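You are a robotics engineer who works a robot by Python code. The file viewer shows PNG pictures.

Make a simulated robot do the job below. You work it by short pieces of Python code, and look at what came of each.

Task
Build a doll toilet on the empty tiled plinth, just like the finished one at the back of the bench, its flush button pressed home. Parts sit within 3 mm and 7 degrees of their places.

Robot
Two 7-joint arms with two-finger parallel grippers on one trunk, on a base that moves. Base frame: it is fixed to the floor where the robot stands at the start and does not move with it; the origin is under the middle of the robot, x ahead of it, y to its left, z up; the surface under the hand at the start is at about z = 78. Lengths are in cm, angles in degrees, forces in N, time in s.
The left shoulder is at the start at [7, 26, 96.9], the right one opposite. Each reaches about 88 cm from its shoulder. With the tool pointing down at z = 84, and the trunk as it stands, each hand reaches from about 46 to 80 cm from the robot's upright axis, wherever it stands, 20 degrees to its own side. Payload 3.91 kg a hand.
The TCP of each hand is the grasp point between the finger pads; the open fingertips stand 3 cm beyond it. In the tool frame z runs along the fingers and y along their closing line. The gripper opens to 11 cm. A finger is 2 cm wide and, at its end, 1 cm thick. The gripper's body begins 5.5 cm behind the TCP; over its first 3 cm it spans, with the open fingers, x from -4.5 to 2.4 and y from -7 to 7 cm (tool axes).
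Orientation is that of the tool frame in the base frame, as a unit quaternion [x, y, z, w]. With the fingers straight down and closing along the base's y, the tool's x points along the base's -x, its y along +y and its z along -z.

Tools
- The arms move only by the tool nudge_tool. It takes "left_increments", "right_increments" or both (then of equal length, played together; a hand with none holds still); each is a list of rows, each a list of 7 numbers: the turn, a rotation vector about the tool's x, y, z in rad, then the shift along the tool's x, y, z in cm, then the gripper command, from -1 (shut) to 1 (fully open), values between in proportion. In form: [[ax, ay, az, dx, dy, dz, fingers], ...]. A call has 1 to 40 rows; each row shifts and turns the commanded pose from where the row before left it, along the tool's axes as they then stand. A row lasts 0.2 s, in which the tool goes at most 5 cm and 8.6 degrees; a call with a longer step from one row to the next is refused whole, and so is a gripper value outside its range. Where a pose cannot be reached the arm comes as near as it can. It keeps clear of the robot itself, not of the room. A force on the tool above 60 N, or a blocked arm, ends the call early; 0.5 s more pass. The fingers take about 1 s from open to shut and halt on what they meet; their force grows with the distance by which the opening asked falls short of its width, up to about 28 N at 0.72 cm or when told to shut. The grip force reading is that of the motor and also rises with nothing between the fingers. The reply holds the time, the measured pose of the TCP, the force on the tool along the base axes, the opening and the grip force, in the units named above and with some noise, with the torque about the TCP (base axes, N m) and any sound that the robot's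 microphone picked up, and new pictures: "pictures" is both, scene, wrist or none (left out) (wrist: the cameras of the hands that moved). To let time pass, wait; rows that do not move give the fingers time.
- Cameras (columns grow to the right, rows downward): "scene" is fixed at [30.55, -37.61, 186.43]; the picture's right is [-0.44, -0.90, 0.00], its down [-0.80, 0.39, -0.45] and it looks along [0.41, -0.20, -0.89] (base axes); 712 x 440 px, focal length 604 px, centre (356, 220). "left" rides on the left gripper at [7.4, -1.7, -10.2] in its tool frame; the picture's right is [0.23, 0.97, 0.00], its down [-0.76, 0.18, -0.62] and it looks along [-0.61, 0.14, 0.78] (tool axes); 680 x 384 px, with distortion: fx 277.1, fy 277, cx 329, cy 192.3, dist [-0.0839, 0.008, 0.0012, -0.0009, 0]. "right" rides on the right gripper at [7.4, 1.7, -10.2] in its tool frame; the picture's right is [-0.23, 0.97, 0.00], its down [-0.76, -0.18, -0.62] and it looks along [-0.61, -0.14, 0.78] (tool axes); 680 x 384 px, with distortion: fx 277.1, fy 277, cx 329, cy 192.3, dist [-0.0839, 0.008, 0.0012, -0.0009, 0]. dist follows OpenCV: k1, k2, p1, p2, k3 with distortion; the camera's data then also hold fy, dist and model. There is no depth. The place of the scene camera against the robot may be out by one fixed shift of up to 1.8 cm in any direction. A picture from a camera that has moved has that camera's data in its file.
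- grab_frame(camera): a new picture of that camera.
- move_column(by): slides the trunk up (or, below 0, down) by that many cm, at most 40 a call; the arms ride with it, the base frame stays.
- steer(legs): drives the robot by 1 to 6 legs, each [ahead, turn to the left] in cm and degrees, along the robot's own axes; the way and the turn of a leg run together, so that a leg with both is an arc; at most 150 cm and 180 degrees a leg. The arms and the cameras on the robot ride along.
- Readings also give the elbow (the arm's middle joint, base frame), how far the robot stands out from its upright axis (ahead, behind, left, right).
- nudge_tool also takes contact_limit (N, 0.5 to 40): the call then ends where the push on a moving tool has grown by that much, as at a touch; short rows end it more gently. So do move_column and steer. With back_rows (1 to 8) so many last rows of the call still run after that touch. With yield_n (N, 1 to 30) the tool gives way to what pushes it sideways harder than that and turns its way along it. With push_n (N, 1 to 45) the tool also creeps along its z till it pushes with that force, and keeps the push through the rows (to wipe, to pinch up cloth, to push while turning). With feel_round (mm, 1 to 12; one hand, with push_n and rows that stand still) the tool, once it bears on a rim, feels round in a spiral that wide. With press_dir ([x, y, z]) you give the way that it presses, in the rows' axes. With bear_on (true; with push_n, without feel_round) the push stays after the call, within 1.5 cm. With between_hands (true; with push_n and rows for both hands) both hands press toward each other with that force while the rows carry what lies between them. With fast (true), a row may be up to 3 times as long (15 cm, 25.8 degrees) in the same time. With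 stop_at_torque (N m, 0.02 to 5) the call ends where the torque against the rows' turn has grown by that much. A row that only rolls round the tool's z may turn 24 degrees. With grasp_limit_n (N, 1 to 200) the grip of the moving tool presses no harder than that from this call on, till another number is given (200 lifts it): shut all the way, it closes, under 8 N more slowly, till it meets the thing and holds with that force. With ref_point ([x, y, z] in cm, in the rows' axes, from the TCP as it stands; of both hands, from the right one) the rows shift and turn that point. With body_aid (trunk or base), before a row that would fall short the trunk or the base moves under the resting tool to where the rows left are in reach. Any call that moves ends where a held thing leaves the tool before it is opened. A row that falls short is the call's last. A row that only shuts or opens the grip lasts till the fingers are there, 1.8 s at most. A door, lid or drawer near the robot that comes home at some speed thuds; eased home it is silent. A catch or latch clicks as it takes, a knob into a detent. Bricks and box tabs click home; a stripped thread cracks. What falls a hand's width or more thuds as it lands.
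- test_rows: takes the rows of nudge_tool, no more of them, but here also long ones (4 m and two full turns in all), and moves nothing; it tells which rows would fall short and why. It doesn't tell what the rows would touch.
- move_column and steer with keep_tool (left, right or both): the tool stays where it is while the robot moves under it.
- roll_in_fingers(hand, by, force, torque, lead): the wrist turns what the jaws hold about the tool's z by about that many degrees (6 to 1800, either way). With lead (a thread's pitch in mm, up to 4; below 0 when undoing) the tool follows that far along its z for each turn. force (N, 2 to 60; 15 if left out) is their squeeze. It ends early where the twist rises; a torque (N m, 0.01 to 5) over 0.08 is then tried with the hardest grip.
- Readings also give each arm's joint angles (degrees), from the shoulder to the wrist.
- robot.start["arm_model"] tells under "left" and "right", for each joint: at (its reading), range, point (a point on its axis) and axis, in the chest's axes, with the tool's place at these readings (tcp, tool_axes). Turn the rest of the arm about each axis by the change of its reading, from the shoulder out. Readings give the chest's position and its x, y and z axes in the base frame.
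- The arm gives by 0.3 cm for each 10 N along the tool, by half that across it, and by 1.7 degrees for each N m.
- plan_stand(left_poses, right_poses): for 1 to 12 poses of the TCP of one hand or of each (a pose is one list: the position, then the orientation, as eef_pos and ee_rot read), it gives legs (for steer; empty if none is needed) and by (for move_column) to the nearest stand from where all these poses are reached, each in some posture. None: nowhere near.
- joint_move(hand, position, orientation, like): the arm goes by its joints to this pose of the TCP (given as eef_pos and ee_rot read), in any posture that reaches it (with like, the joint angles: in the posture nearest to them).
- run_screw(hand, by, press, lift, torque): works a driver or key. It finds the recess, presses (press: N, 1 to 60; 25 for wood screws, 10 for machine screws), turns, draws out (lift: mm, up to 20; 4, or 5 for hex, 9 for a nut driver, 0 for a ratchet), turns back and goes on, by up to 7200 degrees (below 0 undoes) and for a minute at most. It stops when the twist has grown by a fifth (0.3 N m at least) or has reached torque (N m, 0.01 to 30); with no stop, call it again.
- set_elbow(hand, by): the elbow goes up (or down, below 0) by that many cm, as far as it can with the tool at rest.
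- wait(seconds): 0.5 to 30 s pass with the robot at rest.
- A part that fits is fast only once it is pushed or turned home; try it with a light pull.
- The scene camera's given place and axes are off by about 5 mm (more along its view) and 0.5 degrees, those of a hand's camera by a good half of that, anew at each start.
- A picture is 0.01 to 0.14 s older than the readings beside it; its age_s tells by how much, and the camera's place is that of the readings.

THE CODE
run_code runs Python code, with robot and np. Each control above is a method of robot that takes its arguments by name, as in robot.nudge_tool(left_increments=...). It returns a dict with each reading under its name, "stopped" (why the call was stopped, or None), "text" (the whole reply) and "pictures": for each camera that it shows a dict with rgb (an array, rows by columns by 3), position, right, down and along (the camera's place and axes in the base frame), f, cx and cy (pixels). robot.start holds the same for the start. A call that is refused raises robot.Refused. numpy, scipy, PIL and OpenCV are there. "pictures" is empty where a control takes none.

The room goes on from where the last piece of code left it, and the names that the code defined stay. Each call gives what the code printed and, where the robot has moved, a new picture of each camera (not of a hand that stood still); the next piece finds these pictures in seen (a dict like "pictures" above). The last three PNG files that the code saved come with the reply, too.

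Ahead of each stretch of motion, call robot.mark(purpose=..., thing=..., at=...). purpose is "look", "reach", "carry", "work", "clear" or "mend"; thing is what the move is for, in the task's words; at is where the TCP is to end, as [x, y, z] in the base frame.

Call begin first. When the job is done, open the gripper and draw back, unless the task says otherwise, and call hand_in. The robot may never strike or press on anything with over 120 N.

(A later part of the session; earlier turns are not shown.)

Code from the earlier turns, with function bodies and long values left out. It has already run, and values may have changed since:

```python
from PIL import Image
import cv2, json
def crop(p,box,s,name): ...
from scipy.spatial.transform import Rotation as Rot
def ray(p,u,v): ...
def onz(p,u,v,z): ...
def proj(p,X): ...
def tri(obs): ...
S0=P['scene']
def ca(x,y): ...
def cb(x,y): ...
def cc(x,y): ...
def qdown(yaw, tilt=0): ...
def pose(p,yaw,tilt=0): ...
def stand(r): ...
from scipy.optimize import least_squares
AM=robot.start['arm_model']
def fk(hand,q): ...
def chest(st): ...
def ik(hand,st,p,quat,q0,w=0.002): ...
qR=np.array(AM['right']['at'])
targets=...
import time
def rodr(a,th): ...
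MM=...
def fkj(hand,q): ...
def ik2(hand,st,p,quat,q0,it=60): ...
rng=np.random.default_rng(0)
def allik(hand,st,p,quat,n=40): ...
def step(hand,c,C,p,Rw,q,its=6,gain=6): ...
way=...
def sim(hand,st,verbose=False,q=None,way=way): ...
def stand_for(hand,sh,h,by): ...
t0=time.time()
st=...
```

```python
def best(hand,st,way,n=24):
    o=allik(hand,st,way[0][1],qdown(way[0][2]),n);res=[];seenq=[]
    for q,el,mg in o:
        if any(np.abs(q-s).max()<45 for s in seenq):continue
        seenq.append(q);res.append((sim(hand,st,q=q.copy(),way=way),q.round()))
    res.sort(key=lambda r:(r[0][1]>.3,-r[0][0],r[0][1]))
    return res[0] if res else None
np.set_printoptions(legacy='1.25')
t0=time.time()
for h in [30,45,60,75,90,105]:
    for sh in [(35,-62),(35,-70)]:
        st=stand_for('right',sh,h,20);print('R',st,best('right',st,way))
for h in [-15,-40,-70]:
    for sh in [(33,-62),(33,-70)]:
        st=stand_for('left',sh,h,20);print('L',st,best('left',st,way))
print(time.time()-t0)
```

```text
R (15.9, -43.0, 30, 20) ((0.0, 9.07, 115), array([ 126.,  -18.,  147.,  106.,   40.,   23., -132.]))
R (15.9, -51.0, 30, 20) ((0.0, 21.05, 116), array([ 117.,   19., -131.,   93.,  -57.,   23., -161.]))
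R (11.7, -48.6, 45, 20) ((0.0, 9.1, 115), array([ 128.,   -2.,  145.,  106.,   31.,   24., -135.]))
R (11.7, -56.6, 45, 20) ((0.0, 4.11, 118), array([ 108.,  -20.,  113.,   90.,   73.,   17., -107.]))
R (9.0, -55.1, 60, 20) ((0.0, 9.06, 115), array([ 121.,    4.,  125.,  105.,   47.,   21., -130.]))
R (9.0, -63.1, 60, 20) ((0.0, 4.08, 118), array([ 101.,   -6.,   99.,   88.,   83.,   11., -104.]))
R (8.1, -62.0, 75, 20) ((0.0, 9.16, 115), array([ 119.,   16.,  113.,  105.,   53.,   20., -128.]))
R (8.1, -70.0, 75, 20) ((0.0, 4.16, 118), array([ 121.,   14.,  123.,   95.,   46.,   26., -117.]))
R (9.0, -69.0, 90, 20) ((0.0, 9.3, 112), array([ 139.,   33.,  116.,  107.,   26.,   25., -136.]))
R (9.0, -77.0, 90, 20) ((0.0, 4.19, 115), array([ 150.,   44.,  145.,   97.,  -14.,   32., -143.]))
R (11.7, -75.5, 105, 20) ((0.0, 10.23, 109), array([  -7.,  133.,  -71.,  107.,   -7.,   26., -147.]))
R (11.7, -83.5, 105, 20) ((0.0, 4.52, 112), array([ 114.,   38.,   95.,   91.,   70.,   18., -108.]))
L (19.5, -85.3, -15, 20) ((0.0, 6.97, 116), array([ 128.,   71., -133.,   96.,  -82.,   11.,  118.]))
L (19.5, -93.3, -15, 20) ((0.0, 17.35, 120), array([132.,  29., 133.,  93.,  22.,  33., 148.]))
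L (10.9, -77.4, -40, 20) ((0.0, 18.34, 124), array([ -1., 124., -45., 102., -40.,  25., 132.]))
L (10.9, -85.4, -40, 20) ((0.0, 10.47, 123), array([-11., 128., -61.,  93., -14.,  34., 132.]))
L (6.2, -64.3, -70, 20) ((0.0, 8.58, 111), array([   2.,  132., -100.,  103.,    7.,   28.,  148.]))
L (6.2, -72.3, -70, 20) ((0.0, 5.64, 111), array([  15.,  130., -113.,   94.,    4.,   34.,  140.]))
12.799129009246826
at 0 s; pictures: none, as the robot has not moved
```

```python
for st in [(9,-63.1,60,20),(8.1,-70,75,20)]:
    b=best('right',st,way);print(st);sim('right',st,True,b[1].copy())
st=(19.5,-85.3,-15,20);b=best('left',st,way);print(st);sim('left',st,True,b[1].copy())
way2=[(n,p,y+180) for n,p,y in way]
st=(20,-46,20,20);b=best('right',st,way2);print(st,b);sim('right',st,True,b[1].copy(),way2)
```

```text
(9, -63.1, 60, 20)
    pl0 [ 121.    2.  135.   95.   42.   28. -119.] 0.0 [ 55. -43. 135.]
    bowlup [135.  36. 101.  99.  45.  29. -83.] 0.0 [ 67. -64. 137.]
    bowl [121.  45. 116.  96.  40.  17. -83.] 0.0 [ 71. -65. 128.]
    u [134.  36. 100.  99.  46.  28. -83.] 0.0 [ 67. -64. 137.]
    plu [ 119.    1.  125.   89.   55.   30. -113.] 0.0 [ 55. -43. 134.]
    plinth [ 105.    3.  127.   85.   54.   17. -111.] 0.0 [ 57. -40. 125.]
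    plu [ 118.    1.  122.   89.   58.   29. -112.] 0.0 [ 55. -42. 133.]
    seat [  98.   32.  116.   97.   59.    3. -159.] 0.0 [ 70. -55. 120.]
    pl2 [ 109.   -1.  126.   92.   54.   18. -113.] 0.0 [ 55. -40. 127.]
    lid [  94.   38.  110.  108.   68.   -4. -172.] 1.7 [ 71. -59. 118.]
    cist [  96.   22.  109.  117.   69.   -5. -172.] 4.08 [ 67. -49. 119.]
    pl3 [ 111.    8.  125.   80.   55.   27. -111.] 0.0 [ 59. -43. 128.]
    clid [119.  65. 112.  74.  45.  23. -87.] 0.0 [ 72. -77. 122.]
    pl4 [ 115.    8.  125.   80.   56.   31. -112.] 0.0 [ 59. -44. 131.]
    btn [ 113.   61.  101.   96.   58.    8. -159.] 0.0 [ 72. -75. 122.]
(8.1, -70, 75, 20)
    pl0 [ 129.   20.  136.   97.   27.   30. -125.] 0.0 [ 57. -46. 137.]
    bowlup [144.  46.  85.  99.  45.  29. -83.] 0.0 [ 67. -64. 137.]
    bowl [132.  57. 101.  96.  40.  17. -83.] 0.0 [ 71. -65. 128.]
    u [140.  46.  84.  98.  51.  27. -81.] 0.0 [ 67. -63. 135.]
    plu [ 122.   15.  119.   90.   52.   31. -114.] 0.0 [ 55. -43. 134.]
    plinth [ 107.   18.  125.   86.   51.   18. -112.] 0.0 [ 57. -40. 125.]
    plu [ 120.   15.  117.   89.   55.   30. -113.] 0.0 [ 55. -42. 134.]
    seat [ 102.   48.  113.   97.   57.    4. -160.] 0.0 [ 70. -55. 121.]
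    pl2 [ 111.   14.  123.   92.   51.   19. -114.] 0.0 [ 55. -40. 128.]
    lid [  97.   54.  108.  108.   66.   -3. -172.] 1.9 [ 71. -59. 118.]
    cist [  97.   37.  107.  117.   69.   -5. -172.] 4.16 [ 67. -49. 119.]
    pl3 [ 113.   22.  122.   80.   52.   28. -113.] 0.0 [ 60. -44. 129.]
    clid [133.  77.  88.  73.  53.  20. -82.] 0.0 [ 72. -76. 121.]
    pl4 [ 119.   22.  121.   82.   51.   33. -114.] 0.0 [ 59. -45. 132.]
    btn [ 125.   74.   84.   96.   62.    6. -157.] 0.0 [ 73. -74. 121.]
(19.5, -85.3, -15, 20)
    pl0 [ 129.   70. -135.   96.  -81.   11.  119.] 0.0 [ 54. -32. 124.]
    bowlup [ 116.   19. -127.   85.  -65.   27.   78.] 0.0 [ 68. -61. 131.]
    bowl [ 102.   20. -125.   81.  -61.   16.   77.] 0.0 [ 71. -61. 123.]
    u [ 116.   20. -125.   84.  -66.   26.   77.] 0.0 [ 68. -61. 131.]
    plu [ 132.   66. -137.   91.  -82.   16.  116.] 0.0 [ 56. -33. 127.]
    plinth [ 109.   69. -127.   89.  -70.    7.  116.] 0.0 [ 57. -33. 120.]
    plu [ 131.   66. -136.   90.  -83.   15.  116.] 0.0 [ 56. -33. 126.]
    seat [  93.   32. -116.   88.  -66.    4.  161.] 0.0 [ 70. -53. 118.]
    pl2 [ 115.   72. -127.   95.  -76.    6.  118.] 0.0 [ 55. -31. 121.]
    lid [  90.   25. -107.   96.  -73.   -2.  172.] 1.89 [ 71. -58. 116.]
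    cist [  91.   41. -106.  110.  -75.   -4.  172.] 6.97 [ 68. -48. 117.]
    pl3 [ 116.   62. -130.   81.  -75.   14.  114.] 0.0 [ 60. -36. 124.]
    clid [  92.   -5. -129.   46.  -62.   28.   72.] 0.0 [ 68. -77. 116.]
    pl4 [ 122.   61. -134.   81.  -78.   17.  113.] 0.0 [ 59. -36. 126.]
    btn [  96.    1. -117.   77.  -65.   12.  152.] 0.0 [ 69. -74. 120.]
(20, -46, 20, 20) ((5.2, 0.0, 117), array([ 126.,    5., -147.,  100.,  -33.,   27.,   29.]))
    pl0 [ 120.   11. -134.   98.  -49.   24.   23.] 0.0 [ 69. -61. 134.]
    bowlup [ 128.   60. -135.   94.  -78.   17.   49.] 0.0 [ 63. -92. 128.]
    bowl [ 107.   62. -127.   92.  -68.    7.   48.] 0.0 [ 65. -92. 121.]
    u [ 127.   60. -134.   94.  -79.   17.   49.] 0.0 [ 63. -92. 128.]
    plu [ 117.   14. -124.   92.  -62.   26.   15.] 0.0 [ 70. -63. 133.]
    plinth [ 103.   14. -124.   89.  -59.   13.   13.] 0.0 [ 72. -61. 124.]
    plu [ 117.   14. -123.   92.  -64.   25.   14.] 0.0 [ 70. -63. 132.]
    seat [  99.   56. -124.   97.  -63.    2.  -30.] 0.0 [ 68. -88. 119.]
    pl2 [ 105.   15. -120.   95.  -63.   13.   16.] 0.0 [ 72. -62. 125.]
    lid [ 101.   72. -124.  108.  -67.   -4.  -36.] 0.0 [ 61. -96. 118.]
    cist [ 102.   60. -122.  118.  -68.   -5.  -26.] 0.0 [ 66. -90. 120.]
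    pl3 [ 108.   15. -123.   82.  -64.   21.    5.] 0.0 [ 72. -62. 127.]
    clid [  96.   68. -122.   67.  -66.   12.   21.] 0.0 [ 63. -94. 117.]
    pl4 [ 113.   14. -125.   83.  -64.   26.    6.] 0.0 [ 71. -62. 130.]
    btn [ 106.   86. -122.   92.  -75.    1.  -35.] 0.0 [  53. -102.  117.]
at 0 s; pictures: none, as the robot has not moved
```

```python
def grab(cam,n=6):
    fr=[]
    for i in range(n):
        r=robot.grab_frame(camera=cam);fr.append(r['pictures'][cam])
    p=dict(fr[0]);p['f32']=np.mean([f['rgb'].astype(np.float32) for f in fr],0);p['rgb']=np.clip(p['f32']+.5,0,255).astype(np.uint8)
    for k in ['position','right','down','along']: p[k]=np.mean([f[k] for f in fr],0)
    return p
V={}
V['S0']=grab('scene',10);V['R0']=grab('right',8);V['L0']=grab('left',8)
crop(V['S0'],(380,70,560,200),7,'a.png')
crop(V['S0'],(365,160,480,240),10,'b.png')
way3=[('bowlup',[83,-79,98],90),('bowl',[83,-79,86],90),('u',[83,-79,98],90),('plu',[78,-41,98],172),('plinth',[78,-41,86],172),('plu',[78,-41,98],172),('seat',[81,-72,81.5],180),('pl2',[76,-41,89],172),('lid',[75,-80,82],180),('cist',[73,-70,84],192),('pl3',[82,-42,92],172),('clid',[85,-93,82],90),('pl4',[82,-42,96],172),('btn',[75,-95,84],150)]
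for h in [10,20,30,40]:
    for sh in [(33,-66),(36,-66)]:
        st=stand_for('right',sh,h,20);print('R',st,best('right',st,way3))
```

```text
R (21.6, -41.6, 10, 20) ((9.4, 0.0, 117), array([ 119.,   50., -127.,   85.,  -78.,   19.,   42.]))
R (24.6, -41.6, 10, 20) ((8.8, 0.0, 117), array([ 129.,   50., -142.,   96.,  -67.,   22.,   50.]))
R (17.5, -44.0, 20, 20) ((5.2, 0.0, 116), array([ 131.,   55., -147.,   87.,  -70.,   23.,   44.]))
R (20.5, -44.0, 20, 20) ((3.8, 0.0, 116), array([ 125.,   64., -128.,   93.,  -84.,   14.,   45.]))
R (13.9, -47.0, 30, 20) ((0.0, 0.25, 119), array([120.,  17., 114.,  90.,  56.,  29., 101.]))
R (16.9, -47.0, 30, 20) ((0.0, 2.02, 120), array([146.,  32., 147., 101.,  -4.,  33.,  73.]))
R (10.9, -50.6, 40, 20) ((8.2, 0.0, 119), array([120.,  25., 106.,  89.,  60.,  28., 102.]))
R (13.9, -50.6, 40, 20) ((5.1, 0.0, 121), array([106.,  22.,  89.,  93.,  84.,  14., 104.]))
at 0 s; pictures: a.png, b.png
```

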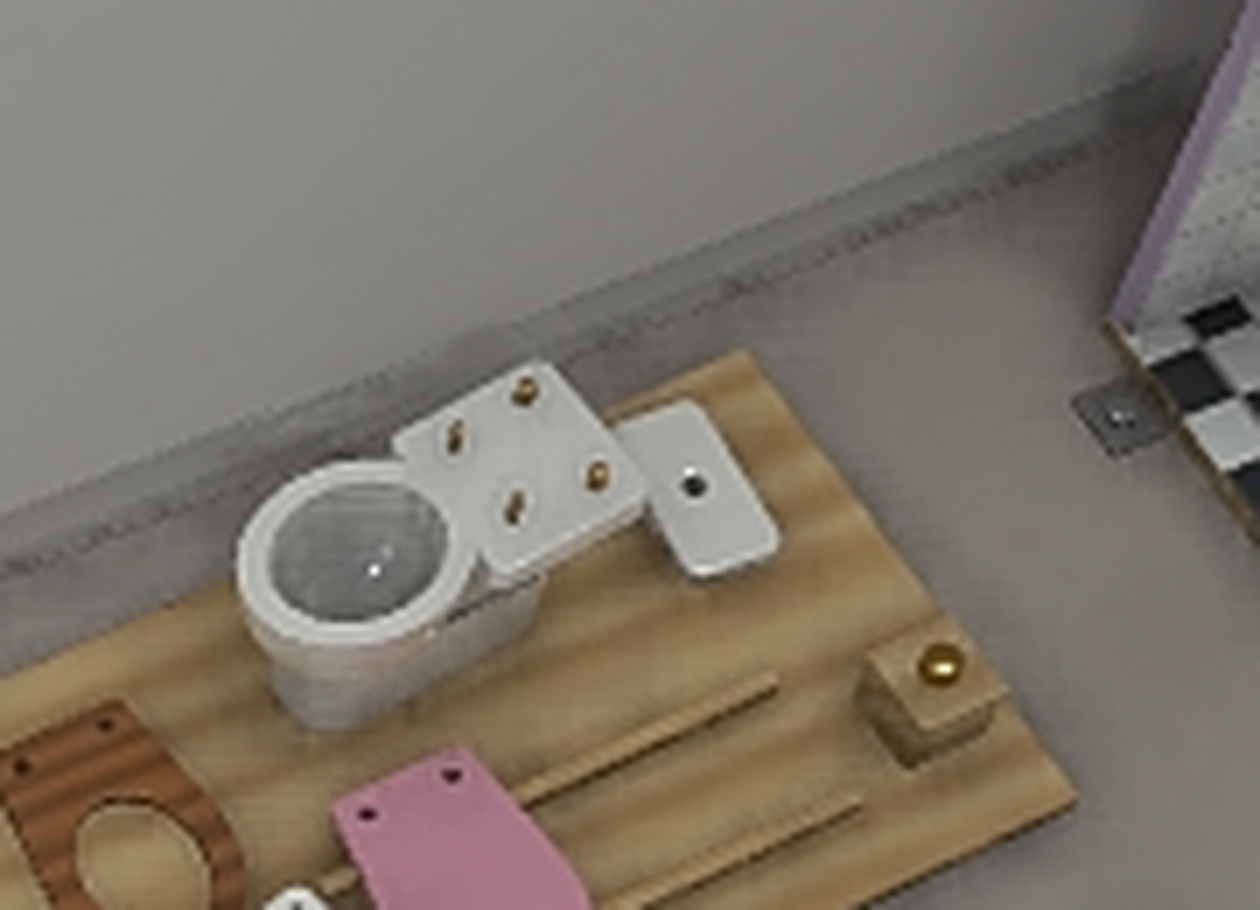

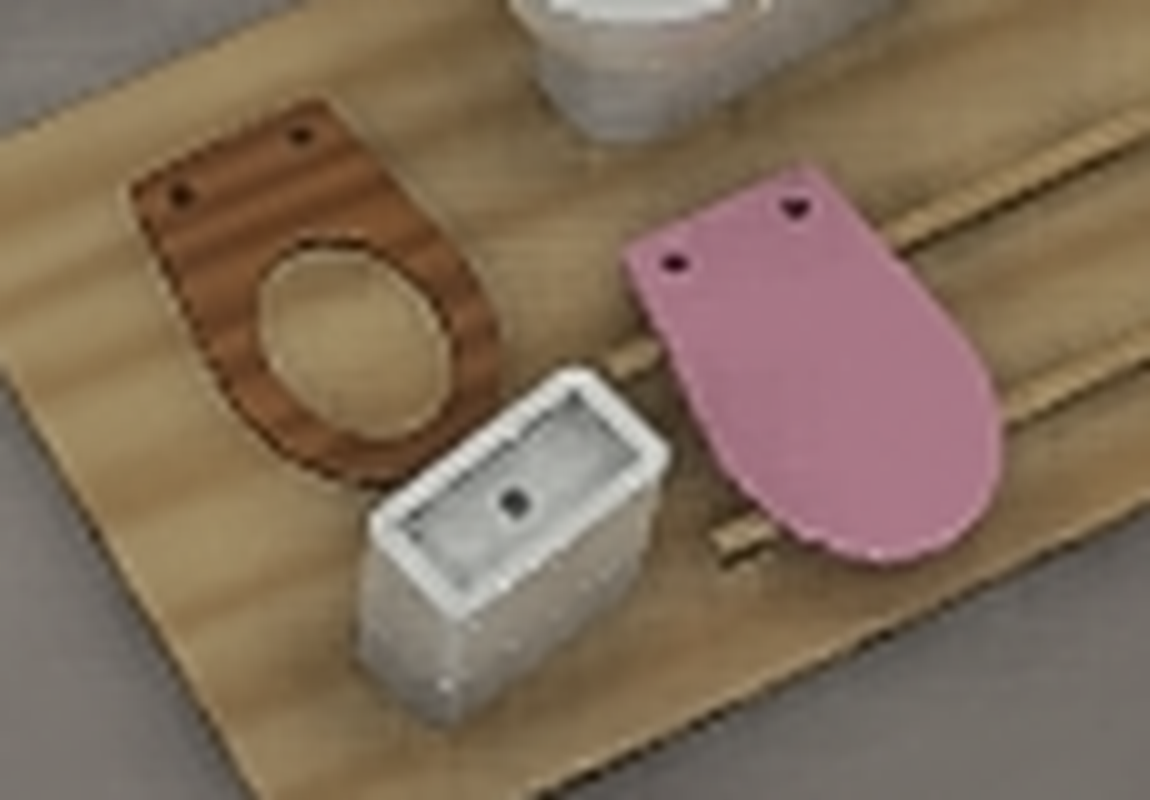

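```python
def show(r,h='right'):
    print('stopped:',r['stopped'],'| t',r['clock'])
    for k in ['eef_pos','ee_rot','contact_force','moment','grip_width','finger_force','joint angles','elbow']: print('  ',k,r[h+'_'+k])
    ex=[l for l in r['text'].split('\n') if not l.startswith(('left_','right_','clock','chest','trunk','stands'))]
    print('  ',ex)
print([onz(S0,380+x/7,70+y/7,78).round(1) for x,y in [(10,568),(740,288),(1040,175)]])
robot.mark(purpose='reach',thing='toilet bowl on the parts tray',at=[71,-80,126])
r=robot.move_column(by=20);show(r)
V['R1']=grab('right',5);V['L1']=grab('left',5)
r=robot.steer(legs=[[0,-66]]);show(r)
V['L2']=grab('left',4);V['R2']=grab('right',3)
Image.fromarray(V['L2']['rgb']).save('a.png');Image.fromarray(V['R2']['rgb']).save('b.png');Image.fromarray(V['R1']['rgb']).save('c.png')
```

```text
[array([ 92.3, -73.7,  78. ]), array([ 91.6, -99.2,  78. ]), array([  91.2, -110.2,   78. ])]
stopped: None | t 3.1
   eef_pos [39.98, -49.24, 125.72]
   ee_rot [0.0, 1.0, -0.001, 0.002]
   contact_force [0.1, 0.3, 0.0]
   moment [-0.03, 0.01, 0.02]
   grip_width 11.0
   finger_force 0.0
   joint angles [-8.8, 146.8, 12.9, 92.2, -83.8, 55.6, 107.1]
   elbow [14.92, -45.95, 148.18]
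   ['robot x, y, heading: [0.27, -0.23, 0.0]']
stopped: None | t 6.5
   eef_pos [-28.08, -56.89, 125.77]
   ee_rot [0.541, 0.841, 0.0, 0.0]
   contact_force [1.1, 0.3, -1.4]
   moment [0.02, 0.01, -0.04]
   grip_width 11.0
   finger_force 0.0
   joint angles [-8.9, 146.8, 13.0, 92.2, -83.8, 55.6, 107.2]
   elbow [-35.75, -32.67, 148.15]
   ['robot x, y, heading: [-0.28, -0.27, -65.6]']
at 6 s; pictures: scene, right, left, a.png, b.png, c.png
```

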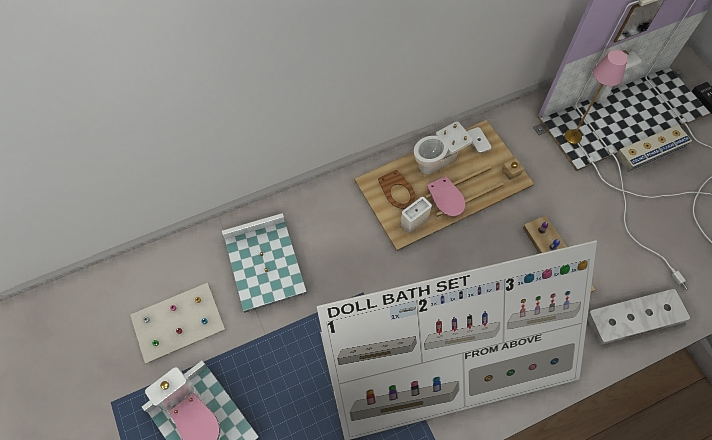

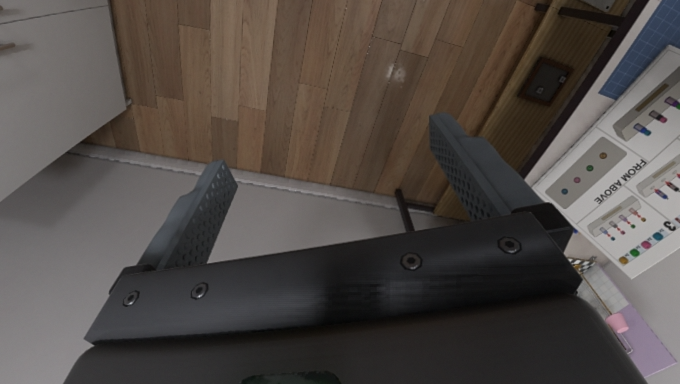

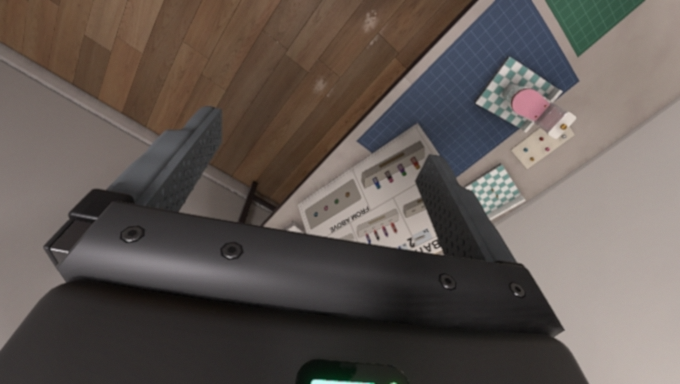

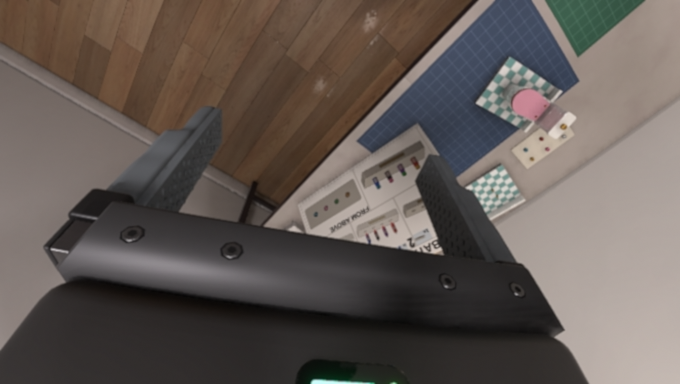

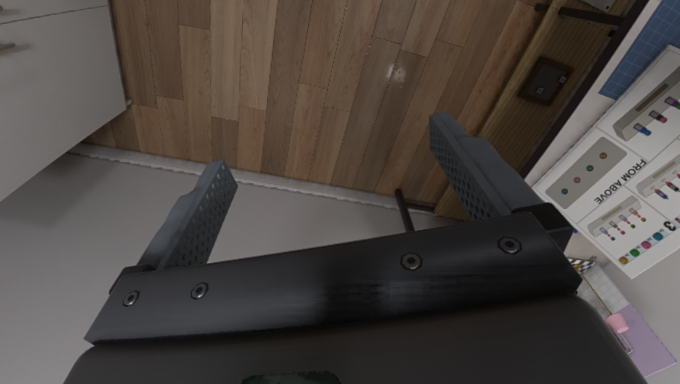

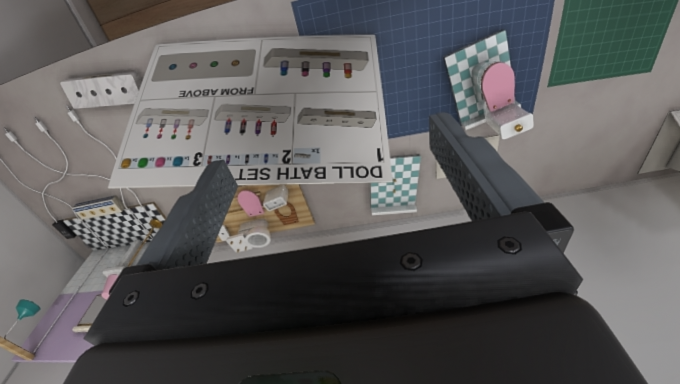

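```python
R2=V['R2']
for n,uv in dict(leg=(398,190),leg2=(537,7),cab=(128,106),cab2=(110,5),skirt=(475,140)).items(): print(n,onz(R2,*uv,0))
print('leg L2',onz(V['L2'],255,183,0))
crop(R2,(440,0,680,200),4,'a.png')
print('sign TL',tri([(S0,318,306),(V['R1'],384,182)]),'TR',tri([(S0,596,241),(V['R1'],108,186)]))
```

```text
leg [  33.73 -144.97    0.  ]
leg2 [ 60.19 -36.08   0.  ]
cab [-123.06 -119.4     0.  ]
cab2 [-122.12  -71.94    0.  ]
skirt [  64.27 -102.54    0.  ]
leg L2 [  33.69 -144.1     0.  ]
sign TL (array([ 58.62, -45.12, 102.4 ]), [array([-0.,  0.]), array([-0., -0.])]) TR (array([ 49.43, -87.7 , 102.41]), [array([0.3, 0.2]), array([0.3, 0.2])])
at 6 s; pictures: a.png
```

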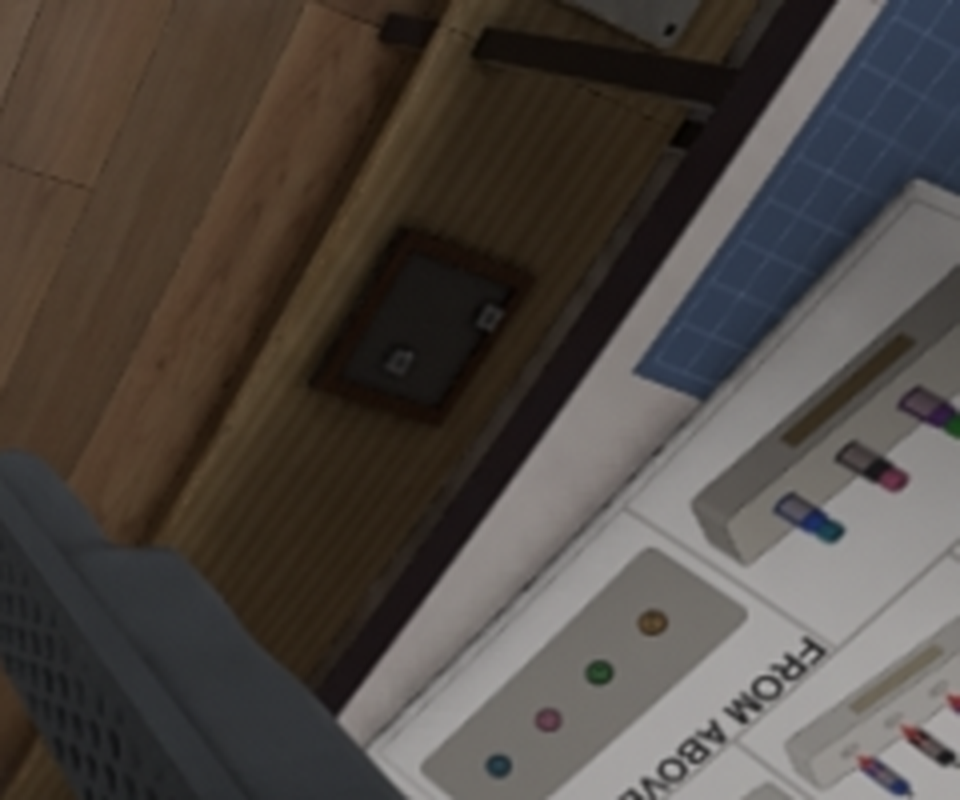

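```python
r=robot.steer(legs=[[46.5,0],[0,80.6]]);show(r);print(r['text'])
V['L3']=grab('left',5);V['R3']=grab('right',5)
last=r
```

```text
stopped: None | t 12.9
   eef_pos [71.37, -78.3, 125.72]
   ee_rot [-0.14, 0.99, -0.001, -0.001]
   contact_force [0.3, 0.0, -0.2]
   moment [0.02, 0.01, 0.07]
   grip_width 11.0
   finger_force 0.1
   joint angles [-8.9, 146.9, 12.9, 92.1, -83.8, 55.7, 107.1]
   elbow [46.51, -82.15, 148.05]
   ['robot x, y, heading: [19.22, -42.44, 16.2]']
clock: 12.9
left_eef_pos: [57.44, -36.66, 133.01]
left_ee_rot: [-0.142, 0.99, 0.001, -0.001]
left_contact_force: [0.1, -0.6, 0.8]
left_moment: [0.01, 0.01, -0.02]
left_grip_width: 10.99
left_finger_force: 0.0
left_joint angles: [166.0, -12.3, -125.0, 76.6, -45.1, 83.6, -169.1]
left_elbow: [31.64, -22.35, 151.77]
right_eef_pos: [71.37, -78.3, 125.72]
right_ee_rot: [-0.14, 0.99, -0.001, -0.001]
right_contact_force: [0.3, 0.0, -0.2]
right_moment: [0.02, 0.01, 0.07]
right_grip_width: 11.0
right_finger_force: 0.1
right_joint angles: [-8.9, 146.9, 12.9, 92.1, -83.8, 55.7, 107.1]
right_elbow: [46.51, -82.15, 148.05]
trunk travel left (down, up): [-67.8, 26.2]
robot x, y, heading: [19.22, -42.44, 16.2]
stands out: [44.8, 28.4, 32.7, 56.1]
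chest position: [19.27, -42.23, 116.81]
chest axes: [[0.9605, 0.2783, 0.0001], [-0.2783, 0.9605, 0.0005], [0.0, -0.0005, 1.0]]
at 13 s; pictures: scene, right, left
```

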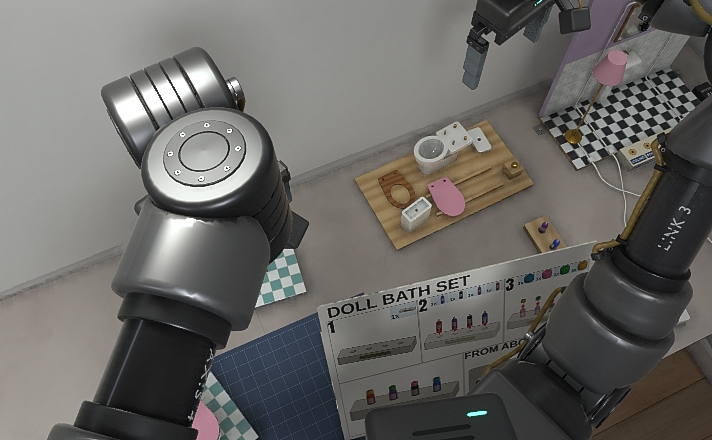

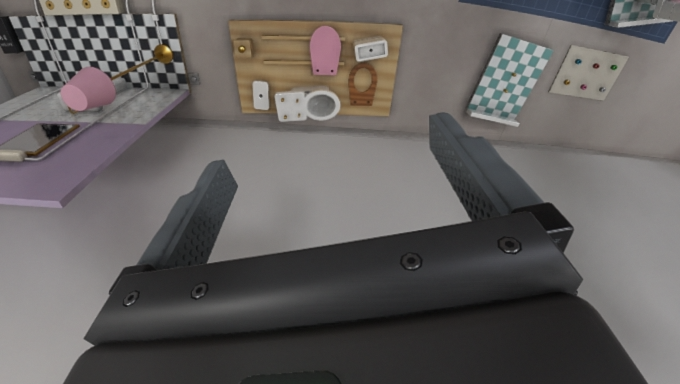

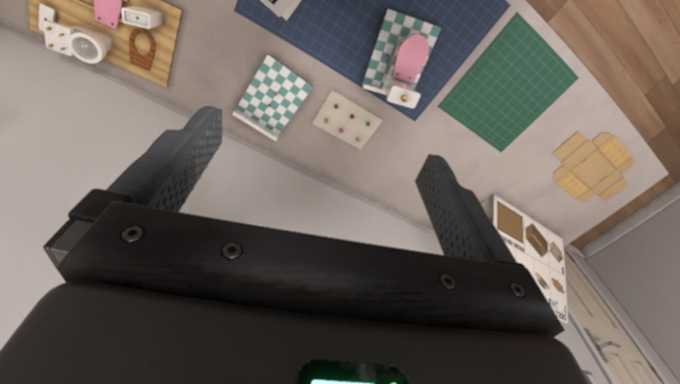

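```python
ST=(19.27,-42.23,16.16,19.95)
def zoom(p,box,s,name,pts=None,grid=None):
    im=Image.fromarray(p['rgb']).crop(box)
    im=np.array(im.resize((im.width*s,im.height*s),Image.BICUBIC))
    if grid:
        for u in range((box[0]//grid+1)*grid,box[2],grid):
            x=int((u-box[0]+.5)*s);cv2.line(im,(x,0),(x,10),(255,255,0),1);cv2.putText(im,str(u),(x-12,22),0,.4,(255,255,0),1)
        for v in range((box[1]//grid+1)*grid,box[3],grid):
            y=int((v-box[1]+.5)*s);cv2.line(im,(0,y),(10,y),(255,255,0),1);cv2.putText(im,str(v),(12,y+4),0,.4,(255,255,0),1)
    if pts is not None:
        for u,v in pts:
            cv2.circle(im,(int(round(((u-box[0]+.5)*s-.5)*16)),int(round(((v-box[1]+.5)*s-.5)*16))),24,(255,0,0),-1,cv2.LINE_AA,4)
    if name: Image.fromarray(im).save(name)
    return im
zoom(V['R3'],(220,10,420,140),6,'a.png',grid=10)
zoom(V['R3'],(455,20,565,135),8,'b.png',grid=10)
zoom(V['L3'],(345,0,455,120),8,'c.png',grid=10)
```

```text
at 13 s; pictures: a.png, b.png, c.png
```

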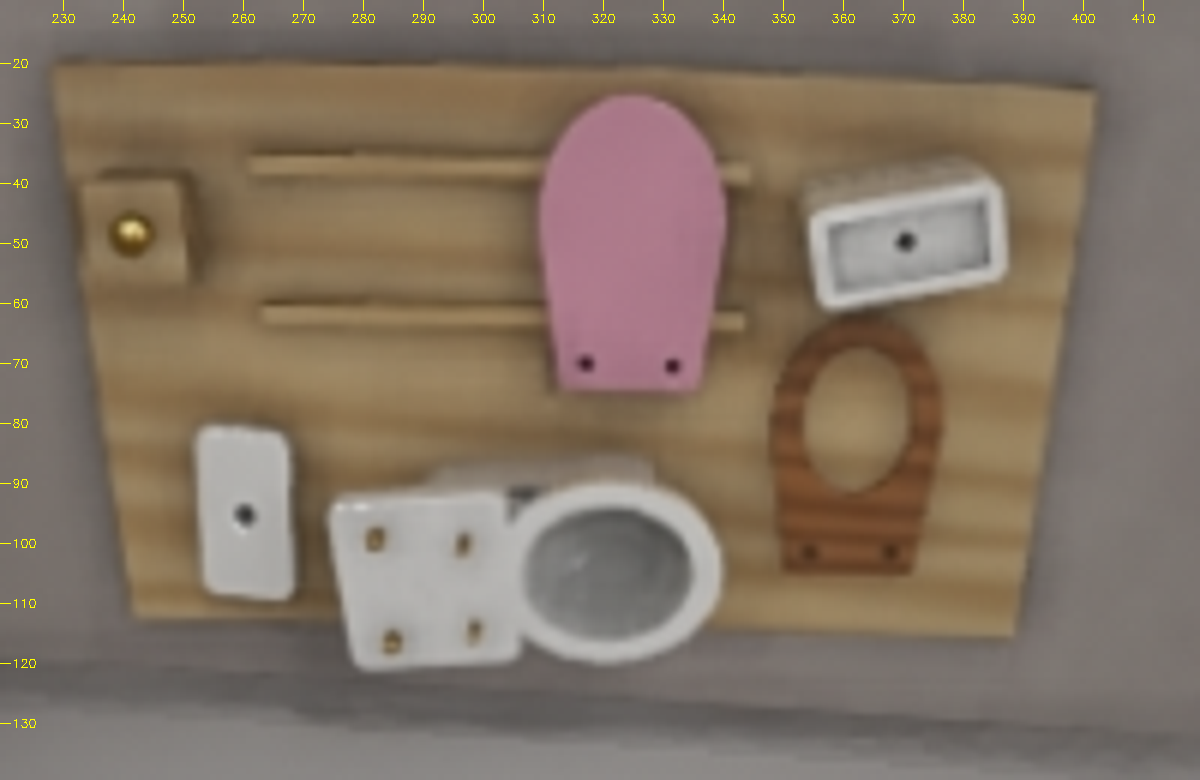

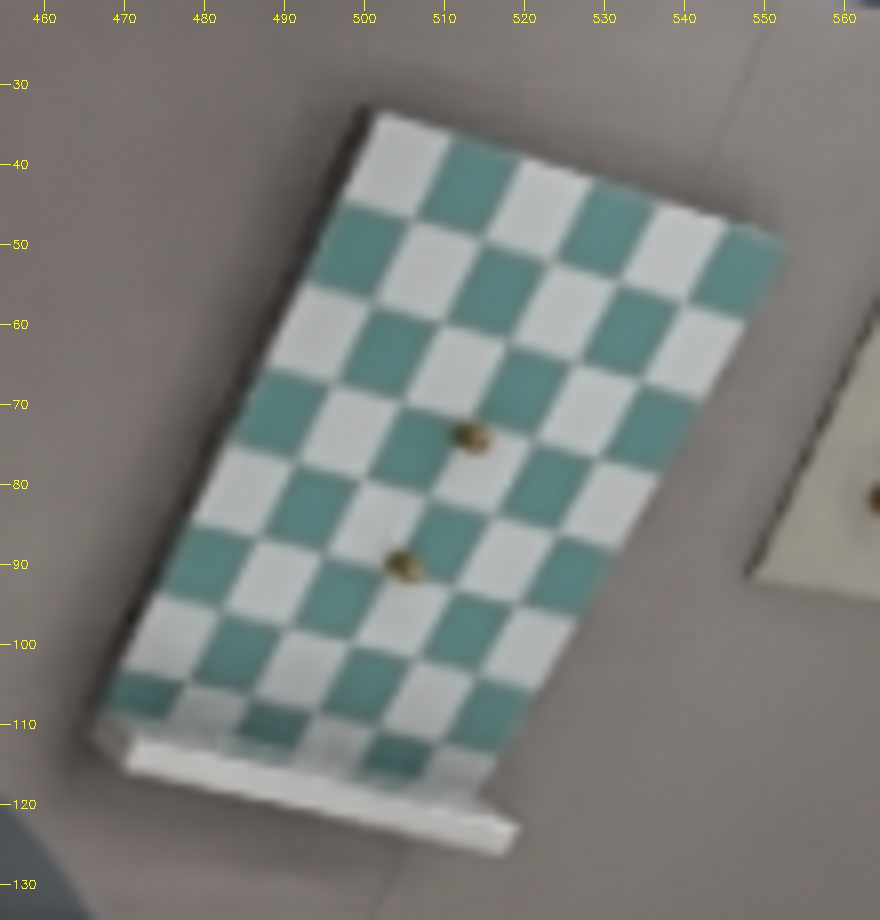

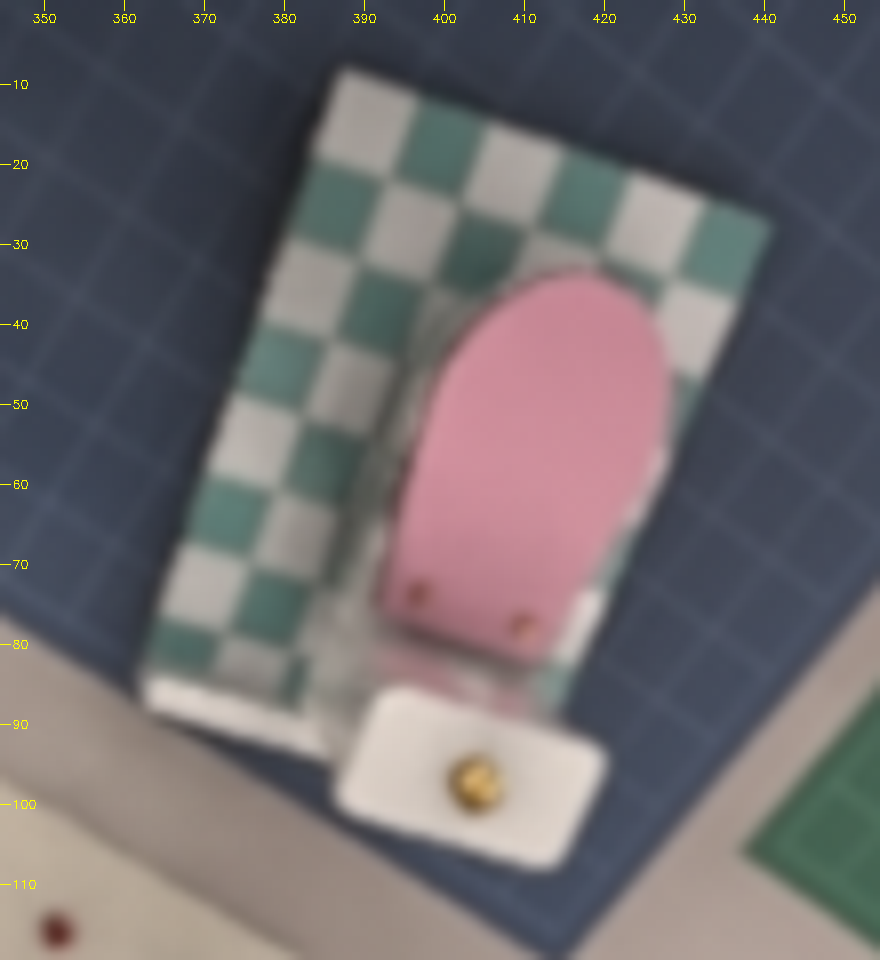

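```python
from scipy import ndimage as ndi
def Rz(d): return Rot.from_euler('z',d,degrees=True).as_matrix()
def fimg(p): return p['f32'] if 'f32' in p else p['rgb'].astype(np.float32)
def saddle(p,uv,J,rad=0.42):
    # J: 2x2 image offsets of one tile step; point-symmetric refinement on the red channel
    g=ndi.gaussian_filter(fimg(p)[:,:,0],0.6)
    t=np.linspace(-rad,rad,9);G=np.array([(a,b) for a in t for b in t if (a,b)>(0,0)])@J.T
    def samp(P_): return ndi.map_coordinates(g,[P_[:,1],P_[:,0]],order=1,mode='nearest')
    s=least_squares(lambda c:samp(c+G)-samp(c-G),uv,diff_step=None,x_scale=1,method='lm',jac='2-point')
    c=s.x;q=np.array([[.3,.3],[-.3,-.3],[.3,-.3],[-.3,.3]])@J.T;v=samp(c+q)
    con=(v[0]+v[1]-v[2]-v[3])/2
    return c,con,np.sqrt(np.mean(s.fun**2))
def plpt(pl,loc): return np.atleast_2d(loc)@Rz(pl[3]).T+np.array(pl[:3])
def detect(p,pl,a=2.0,tol=2.0,off=(0,0),rms=0.14):
    out={};H,W=p['rgb'].shape[:2]
    for i in range(1,8):
        for j in range(-2,3):
            uv=proj(p,plpt(pl,[[i*a,j*a,0],[i*a+a/2,j*a,0],[i*a,j*a+a/2,0]]))+off
            J=2*np.c_[uv[1]-uv[0],uv[2]-uv[0]]
            m=max(4,np.abs(J).sum(1).max()*.3)
            if not(m<uv[0,0]<W-m and m<uv[0,1]<H-m):continue
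            rad=min(.42,7/np.linalg.norm(J,axis=0).mean())
            c,con,e=saddle(p,uv[0],J,rad)
            sg=1 if (i+j)%2 else -1
            if np.linalg.norm(c-uv[0])<tol and abs(con)>25 and e<rms*abs(con): out[(i,j)]=c
    return out
def fitpl(p,pts,z=78.9):
    s=least_squares(lambda x:(proj(p,plpt([x[0],x[1],z,x[2]],np.array([l for l,_ in pts],float)*x[3]))-np.array([u for _,u in pts])).ravel(),[65,-30,0,2.0])
    return [s.x[0],s.x[1],z,s.x[2]],s.x[3]
def zc(box,s): return lambda x,y:(box[0]+(x+.5)/s-.5,box[1]+(y+.5)/s-.5)
z1=zc((455,20),8);z2=zc((345,0),8)
init={('R3','E'):[((0,-3,0),z1(383,112)),((0,3,0),z1(790,238)),((7,-2,0),z1(182,682))],
('L3','M'):[((0,-3,0),z2(345,68)),((0,3,0),z2(772,220)),((7,-2,0),z2(228,632))],
('S0','E'):[((0,3,0),cb(643,555)),((0,-3,0),cb(957,458)),((7,2,0),cb(608,203))],
('S0','M'):[((0,-3,0),cb(716,1185)),((3,-2,0),cb(567,1082)),((6,-2,0),cb(469,940))],
('R0','M'):[((0,-3,0),cc(146,312)),((0,3,0),cc(672,92)),((3,-2,0),cc(272,568))],
}
for k,pts in init.items(): print(k,fitpl(V[k[0]],pts))
```

```text
('R3', 'E') ([70.00849324108054, -39.570478829716045, 78.9, -7.540921678595532], 2.020916468979161)
('L3', 'M') ([47.21498314028985, -22.074714924150243, 78.9, 14.22904442840767], 2.0102135180764042)
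('S0', 'E') ([70.97726616162215, -40.386413162730605, 78.9, -7.973917043793519], 2.0441550650785576)
('S0', 'M') ([48.49635974399162, -22.68319074655778, 78.9, 13.290051667015536], 2.0224097883457355)
('R0', 'M') ([48.44088449022926, -22.05661535143406, 78.9, 15.302549175565133], 2.1238836852293472)
at 13 s; pictures: none, as the robot has not moved
```

```python
PL={'E':[70.3,-39.9,78.8,-7.7],'M':[47.6,-22.2,78.8,14.0]}
def bestdetect(p,pl,a=2.0,rng_=4):
    bo={}
    for du in range(-rng_,rng_+1,2):
        for dv in range(-rng_,rng_+1,2):
            o=detect(p,pl,a,off=(du,dv))
            if len(o)>len(bo):bo=o
    return bo
CB={}
for v in ['S0','R0','L0','R1','L1','L2','L3','R3']:
    for k in 'EM':
        o=bestdetect(V[v],PL[k])
        if len(o)>=4:CB[(v,k)]=o
        print(v,k,len(o))
OBS={}   # name -> list of (view,u,v)
def camadj(p,d,e=None):
    # d: mount error (camera axes): 3 shifts cm, 3 turns deg ; e: same per view
    d=np.array(d)+(0 if e is None else np.array(e))
    Rc=np.c_[p['right'],p['down'],p['along']];U,_,Vt=np.linalg.svd(Rc);Rc=U@Vt
    q=dict(p);q['position']=np.array(p['position'])+Rc@d[:3];Rn=Rc@cv2.Rodrigues(np.radians(d[3:]))[0]
    q['right'],q['down'],q['along']=Rn.T;return q
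MOUNT={c:np.zeros(6) for c in 'SRL'};VE={};PTS={};TILE=2.0
def BA(verbose=True,sv=(.05,.1)):
    global TILE
    views=sorted({v for v,_ in CB}|{o[0] for l in OBS.values() for o in l});hv=[v for v in views if v[0]!='S']
    names=[n for n in OBS if len(OBS[n])>=2]
    for n in names:
        if n not in PTS:PTS[n]=tri([(cam(v),u,w) for v,u,w in OBS[n]])[0]
    x0=np.r_[np.concatenate([MOUNT[c] for c in 'SRL']),PL['E'],PL['M'],TILE,np.concatenate([VE.get(v,np.zeros(6)) for v in hv]),np.concatenate([PTS[n] for n in names]) if names else []]
    byv={v:[(i,u,w) for i,n in enumerate(names) for vv,u,w in OBS[n] if vv==v] for v in views}
    def f(x,det=False):
        M=dict(zip('SRL',x[:18].reshape(3,6)));pl={'E':x[18:22],'M':x[22:26]};a=x[26]
        E=dict(zip(hv,x[27:27+6*len(hv)].reshape(-1,6)));X=x[27+6*len(hv):].reshape(-1,3)
        res=[M['S']/[1,1,1.2,.5,.5,.5],M['R']/[.3,.3,.3,.3,.3,.3],M['L']/[.3,.3,.3,.3,.3,.3]]+[E[v]/np.repeat(sv,3) for v in hv];D={}
        for v in views:
            c=camadj(V[v],M[v[0]],E.get(v))
            for k in 'EM':
                if (v,k) in CB:
                    o=CB[(v,k)];e=proj(c,plpt(pl[k],np.array([[i*a,j*a,0] for i,j in o])))-np.array(list(o.values()));res.append(e.ravel()/.2);D[(v,k)]=np.sqrt((e**2).mean())
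            if byv[v]:
                b=np.array(byv[v]);e=proj(c,X[b[:,0].astype(int)])-b[:,1:];res.append(e.ravel()/.35)
                for (i,_,_),ee in zip(byv[v],e):D[(v,names[i])]=np.linalg.norm(ee)
        return D if det else np.concatenate(res)
    s=least_squares(f,x0,loss='soft_l1',f_scale=2);x=s.x
    for c,m in zip('SRL',x[:18].reshape(3,6)):MOUNT[c]=m
    PL['E']=x[18:22];PL['M']=x[22:26];TILE=x[26]
    for v,e in zip(hv,x[27:27+6*len(hv)].reshape(-1,6)):VE[v]=e
    for n,X in zip(names,x[27+6*len(hv):].reshape(-1,3)):PTS[n]=X
    if verbose:
        print('mount',MOUNT,'\nPL',PL,'tile',round(TILE,4))
        print({k:round(e,2) for k,e in f(x,True).items() if k[1] in 'EM' or e>.6})
def cam(v): return camadj(V[v],MOUNT[v[0]],VE.get(v))
BA();print(VE)
```

```text
S0 E 30
S0 M 0
R0 E 2
R0 M 5
L0 E 1
L0 M 5
R1 E 28
R1 M 5
L1 E 2
L1 M 5
L2 E 28
L2 M 9
L3 E 31
L3 M 4
R3 E 29
R3 M 1
mount {'S': array([-0.13,  1.23,  0.07, -0.39, -0.05,  0.04]), 'R': array([-0.08, -0.93, -0.39,  0.11,  0.2 ,  0.28]), 'L': array([ 0.64, -0.16, -0.29,  0.02, -0.13,  0.06])} 
PL {'E': array([ 69.16, -39.32,  78.75,  -7.76]), 'M': array([ 46.77, -22.02,  78.95,  13.85])} tile 2.0241
{('L0', 'M'): 0.19, ('L1', 'M'): 0.23, ('L2', 'E'): 0.24, ('L2', 'M'): 0.25, ('L3', 'E'): 0.12, ('L3', 'M'): 0.23, ('R0', 'M'): 0.13, ('R1', 'E'): 0.14, ('R1', 'M'): 0.19, ('R3', 'E'): 0.06, ('S0', 'E'): 0.1}
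{'L0': array([ 0.01, -0.02, -0.  ,  0.09,  0.03,  0.04]), 'L1': array([-0.02,  0.01, -0.01, -0.02, -0.09, -0.04]), 'L2': array([ 0.03,  0.03, -0.03, -0.05, -0.02,  0.87]), 'L3': array([-0.01, -0.03,  0.03, -0.01,  0.07, -0.53]), 'R0': array([-0.02, -0.03, -0.01,  0.15, -0.03, -0.01]), 'R1': array([ 0.02, -0.  , -0.01, -0.02,  0.14,  0.02]), 'R3': array([-0.  ,  0.02,  0.01, -0.09, -0.06,  0.02])}
at 13 s; pictures: none, as the robot has not moved
```

```python
def sheet(items,name,S=420):
    ims=[]
    for v,k in items:
        c=cam(v);g=proj(c,plpt(PL[k],[[i*TILE,j*TILE,0] for i in range(0,9) for j in range(-3,4)]))
        m=g.mean(0);h=int(np.abs(g-m).max()+14);box=(int(m[0])-h,int(m[1])-h,int(m[0])+h,int(m[1])+h)
        im=zoom(V[v],box,6,None,list(CB.get((v,k),{}).values()))
        for u,w in g: cv2.circle(im,(int((u-box[0]+.5)*6),int((w-box[1]+.5)*6)),2,(0,0,255),-1)
        im=cv2.resize(im,(S,S),interpolation=cv2.INTER_AREA);cv2.putText(im,v+k,(5,20),0,.6,(255,255,0),2);ims.append(im)
    while len(ims)%3:ims.append(np.zeros((S,S,3),np.uint8))
    Image.fromarray(np.vstack([np.hstack(ims[i:i+3]) for i in range(0,len(ims),3)])).save(name)
sheet([(v,'M') for v in ['S0','R0','L0','R1','L1','L2','L3']]+[('L2','E'),('R1','E')],'a.png')
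```

```text
at 13 s; pictures: a.png
```

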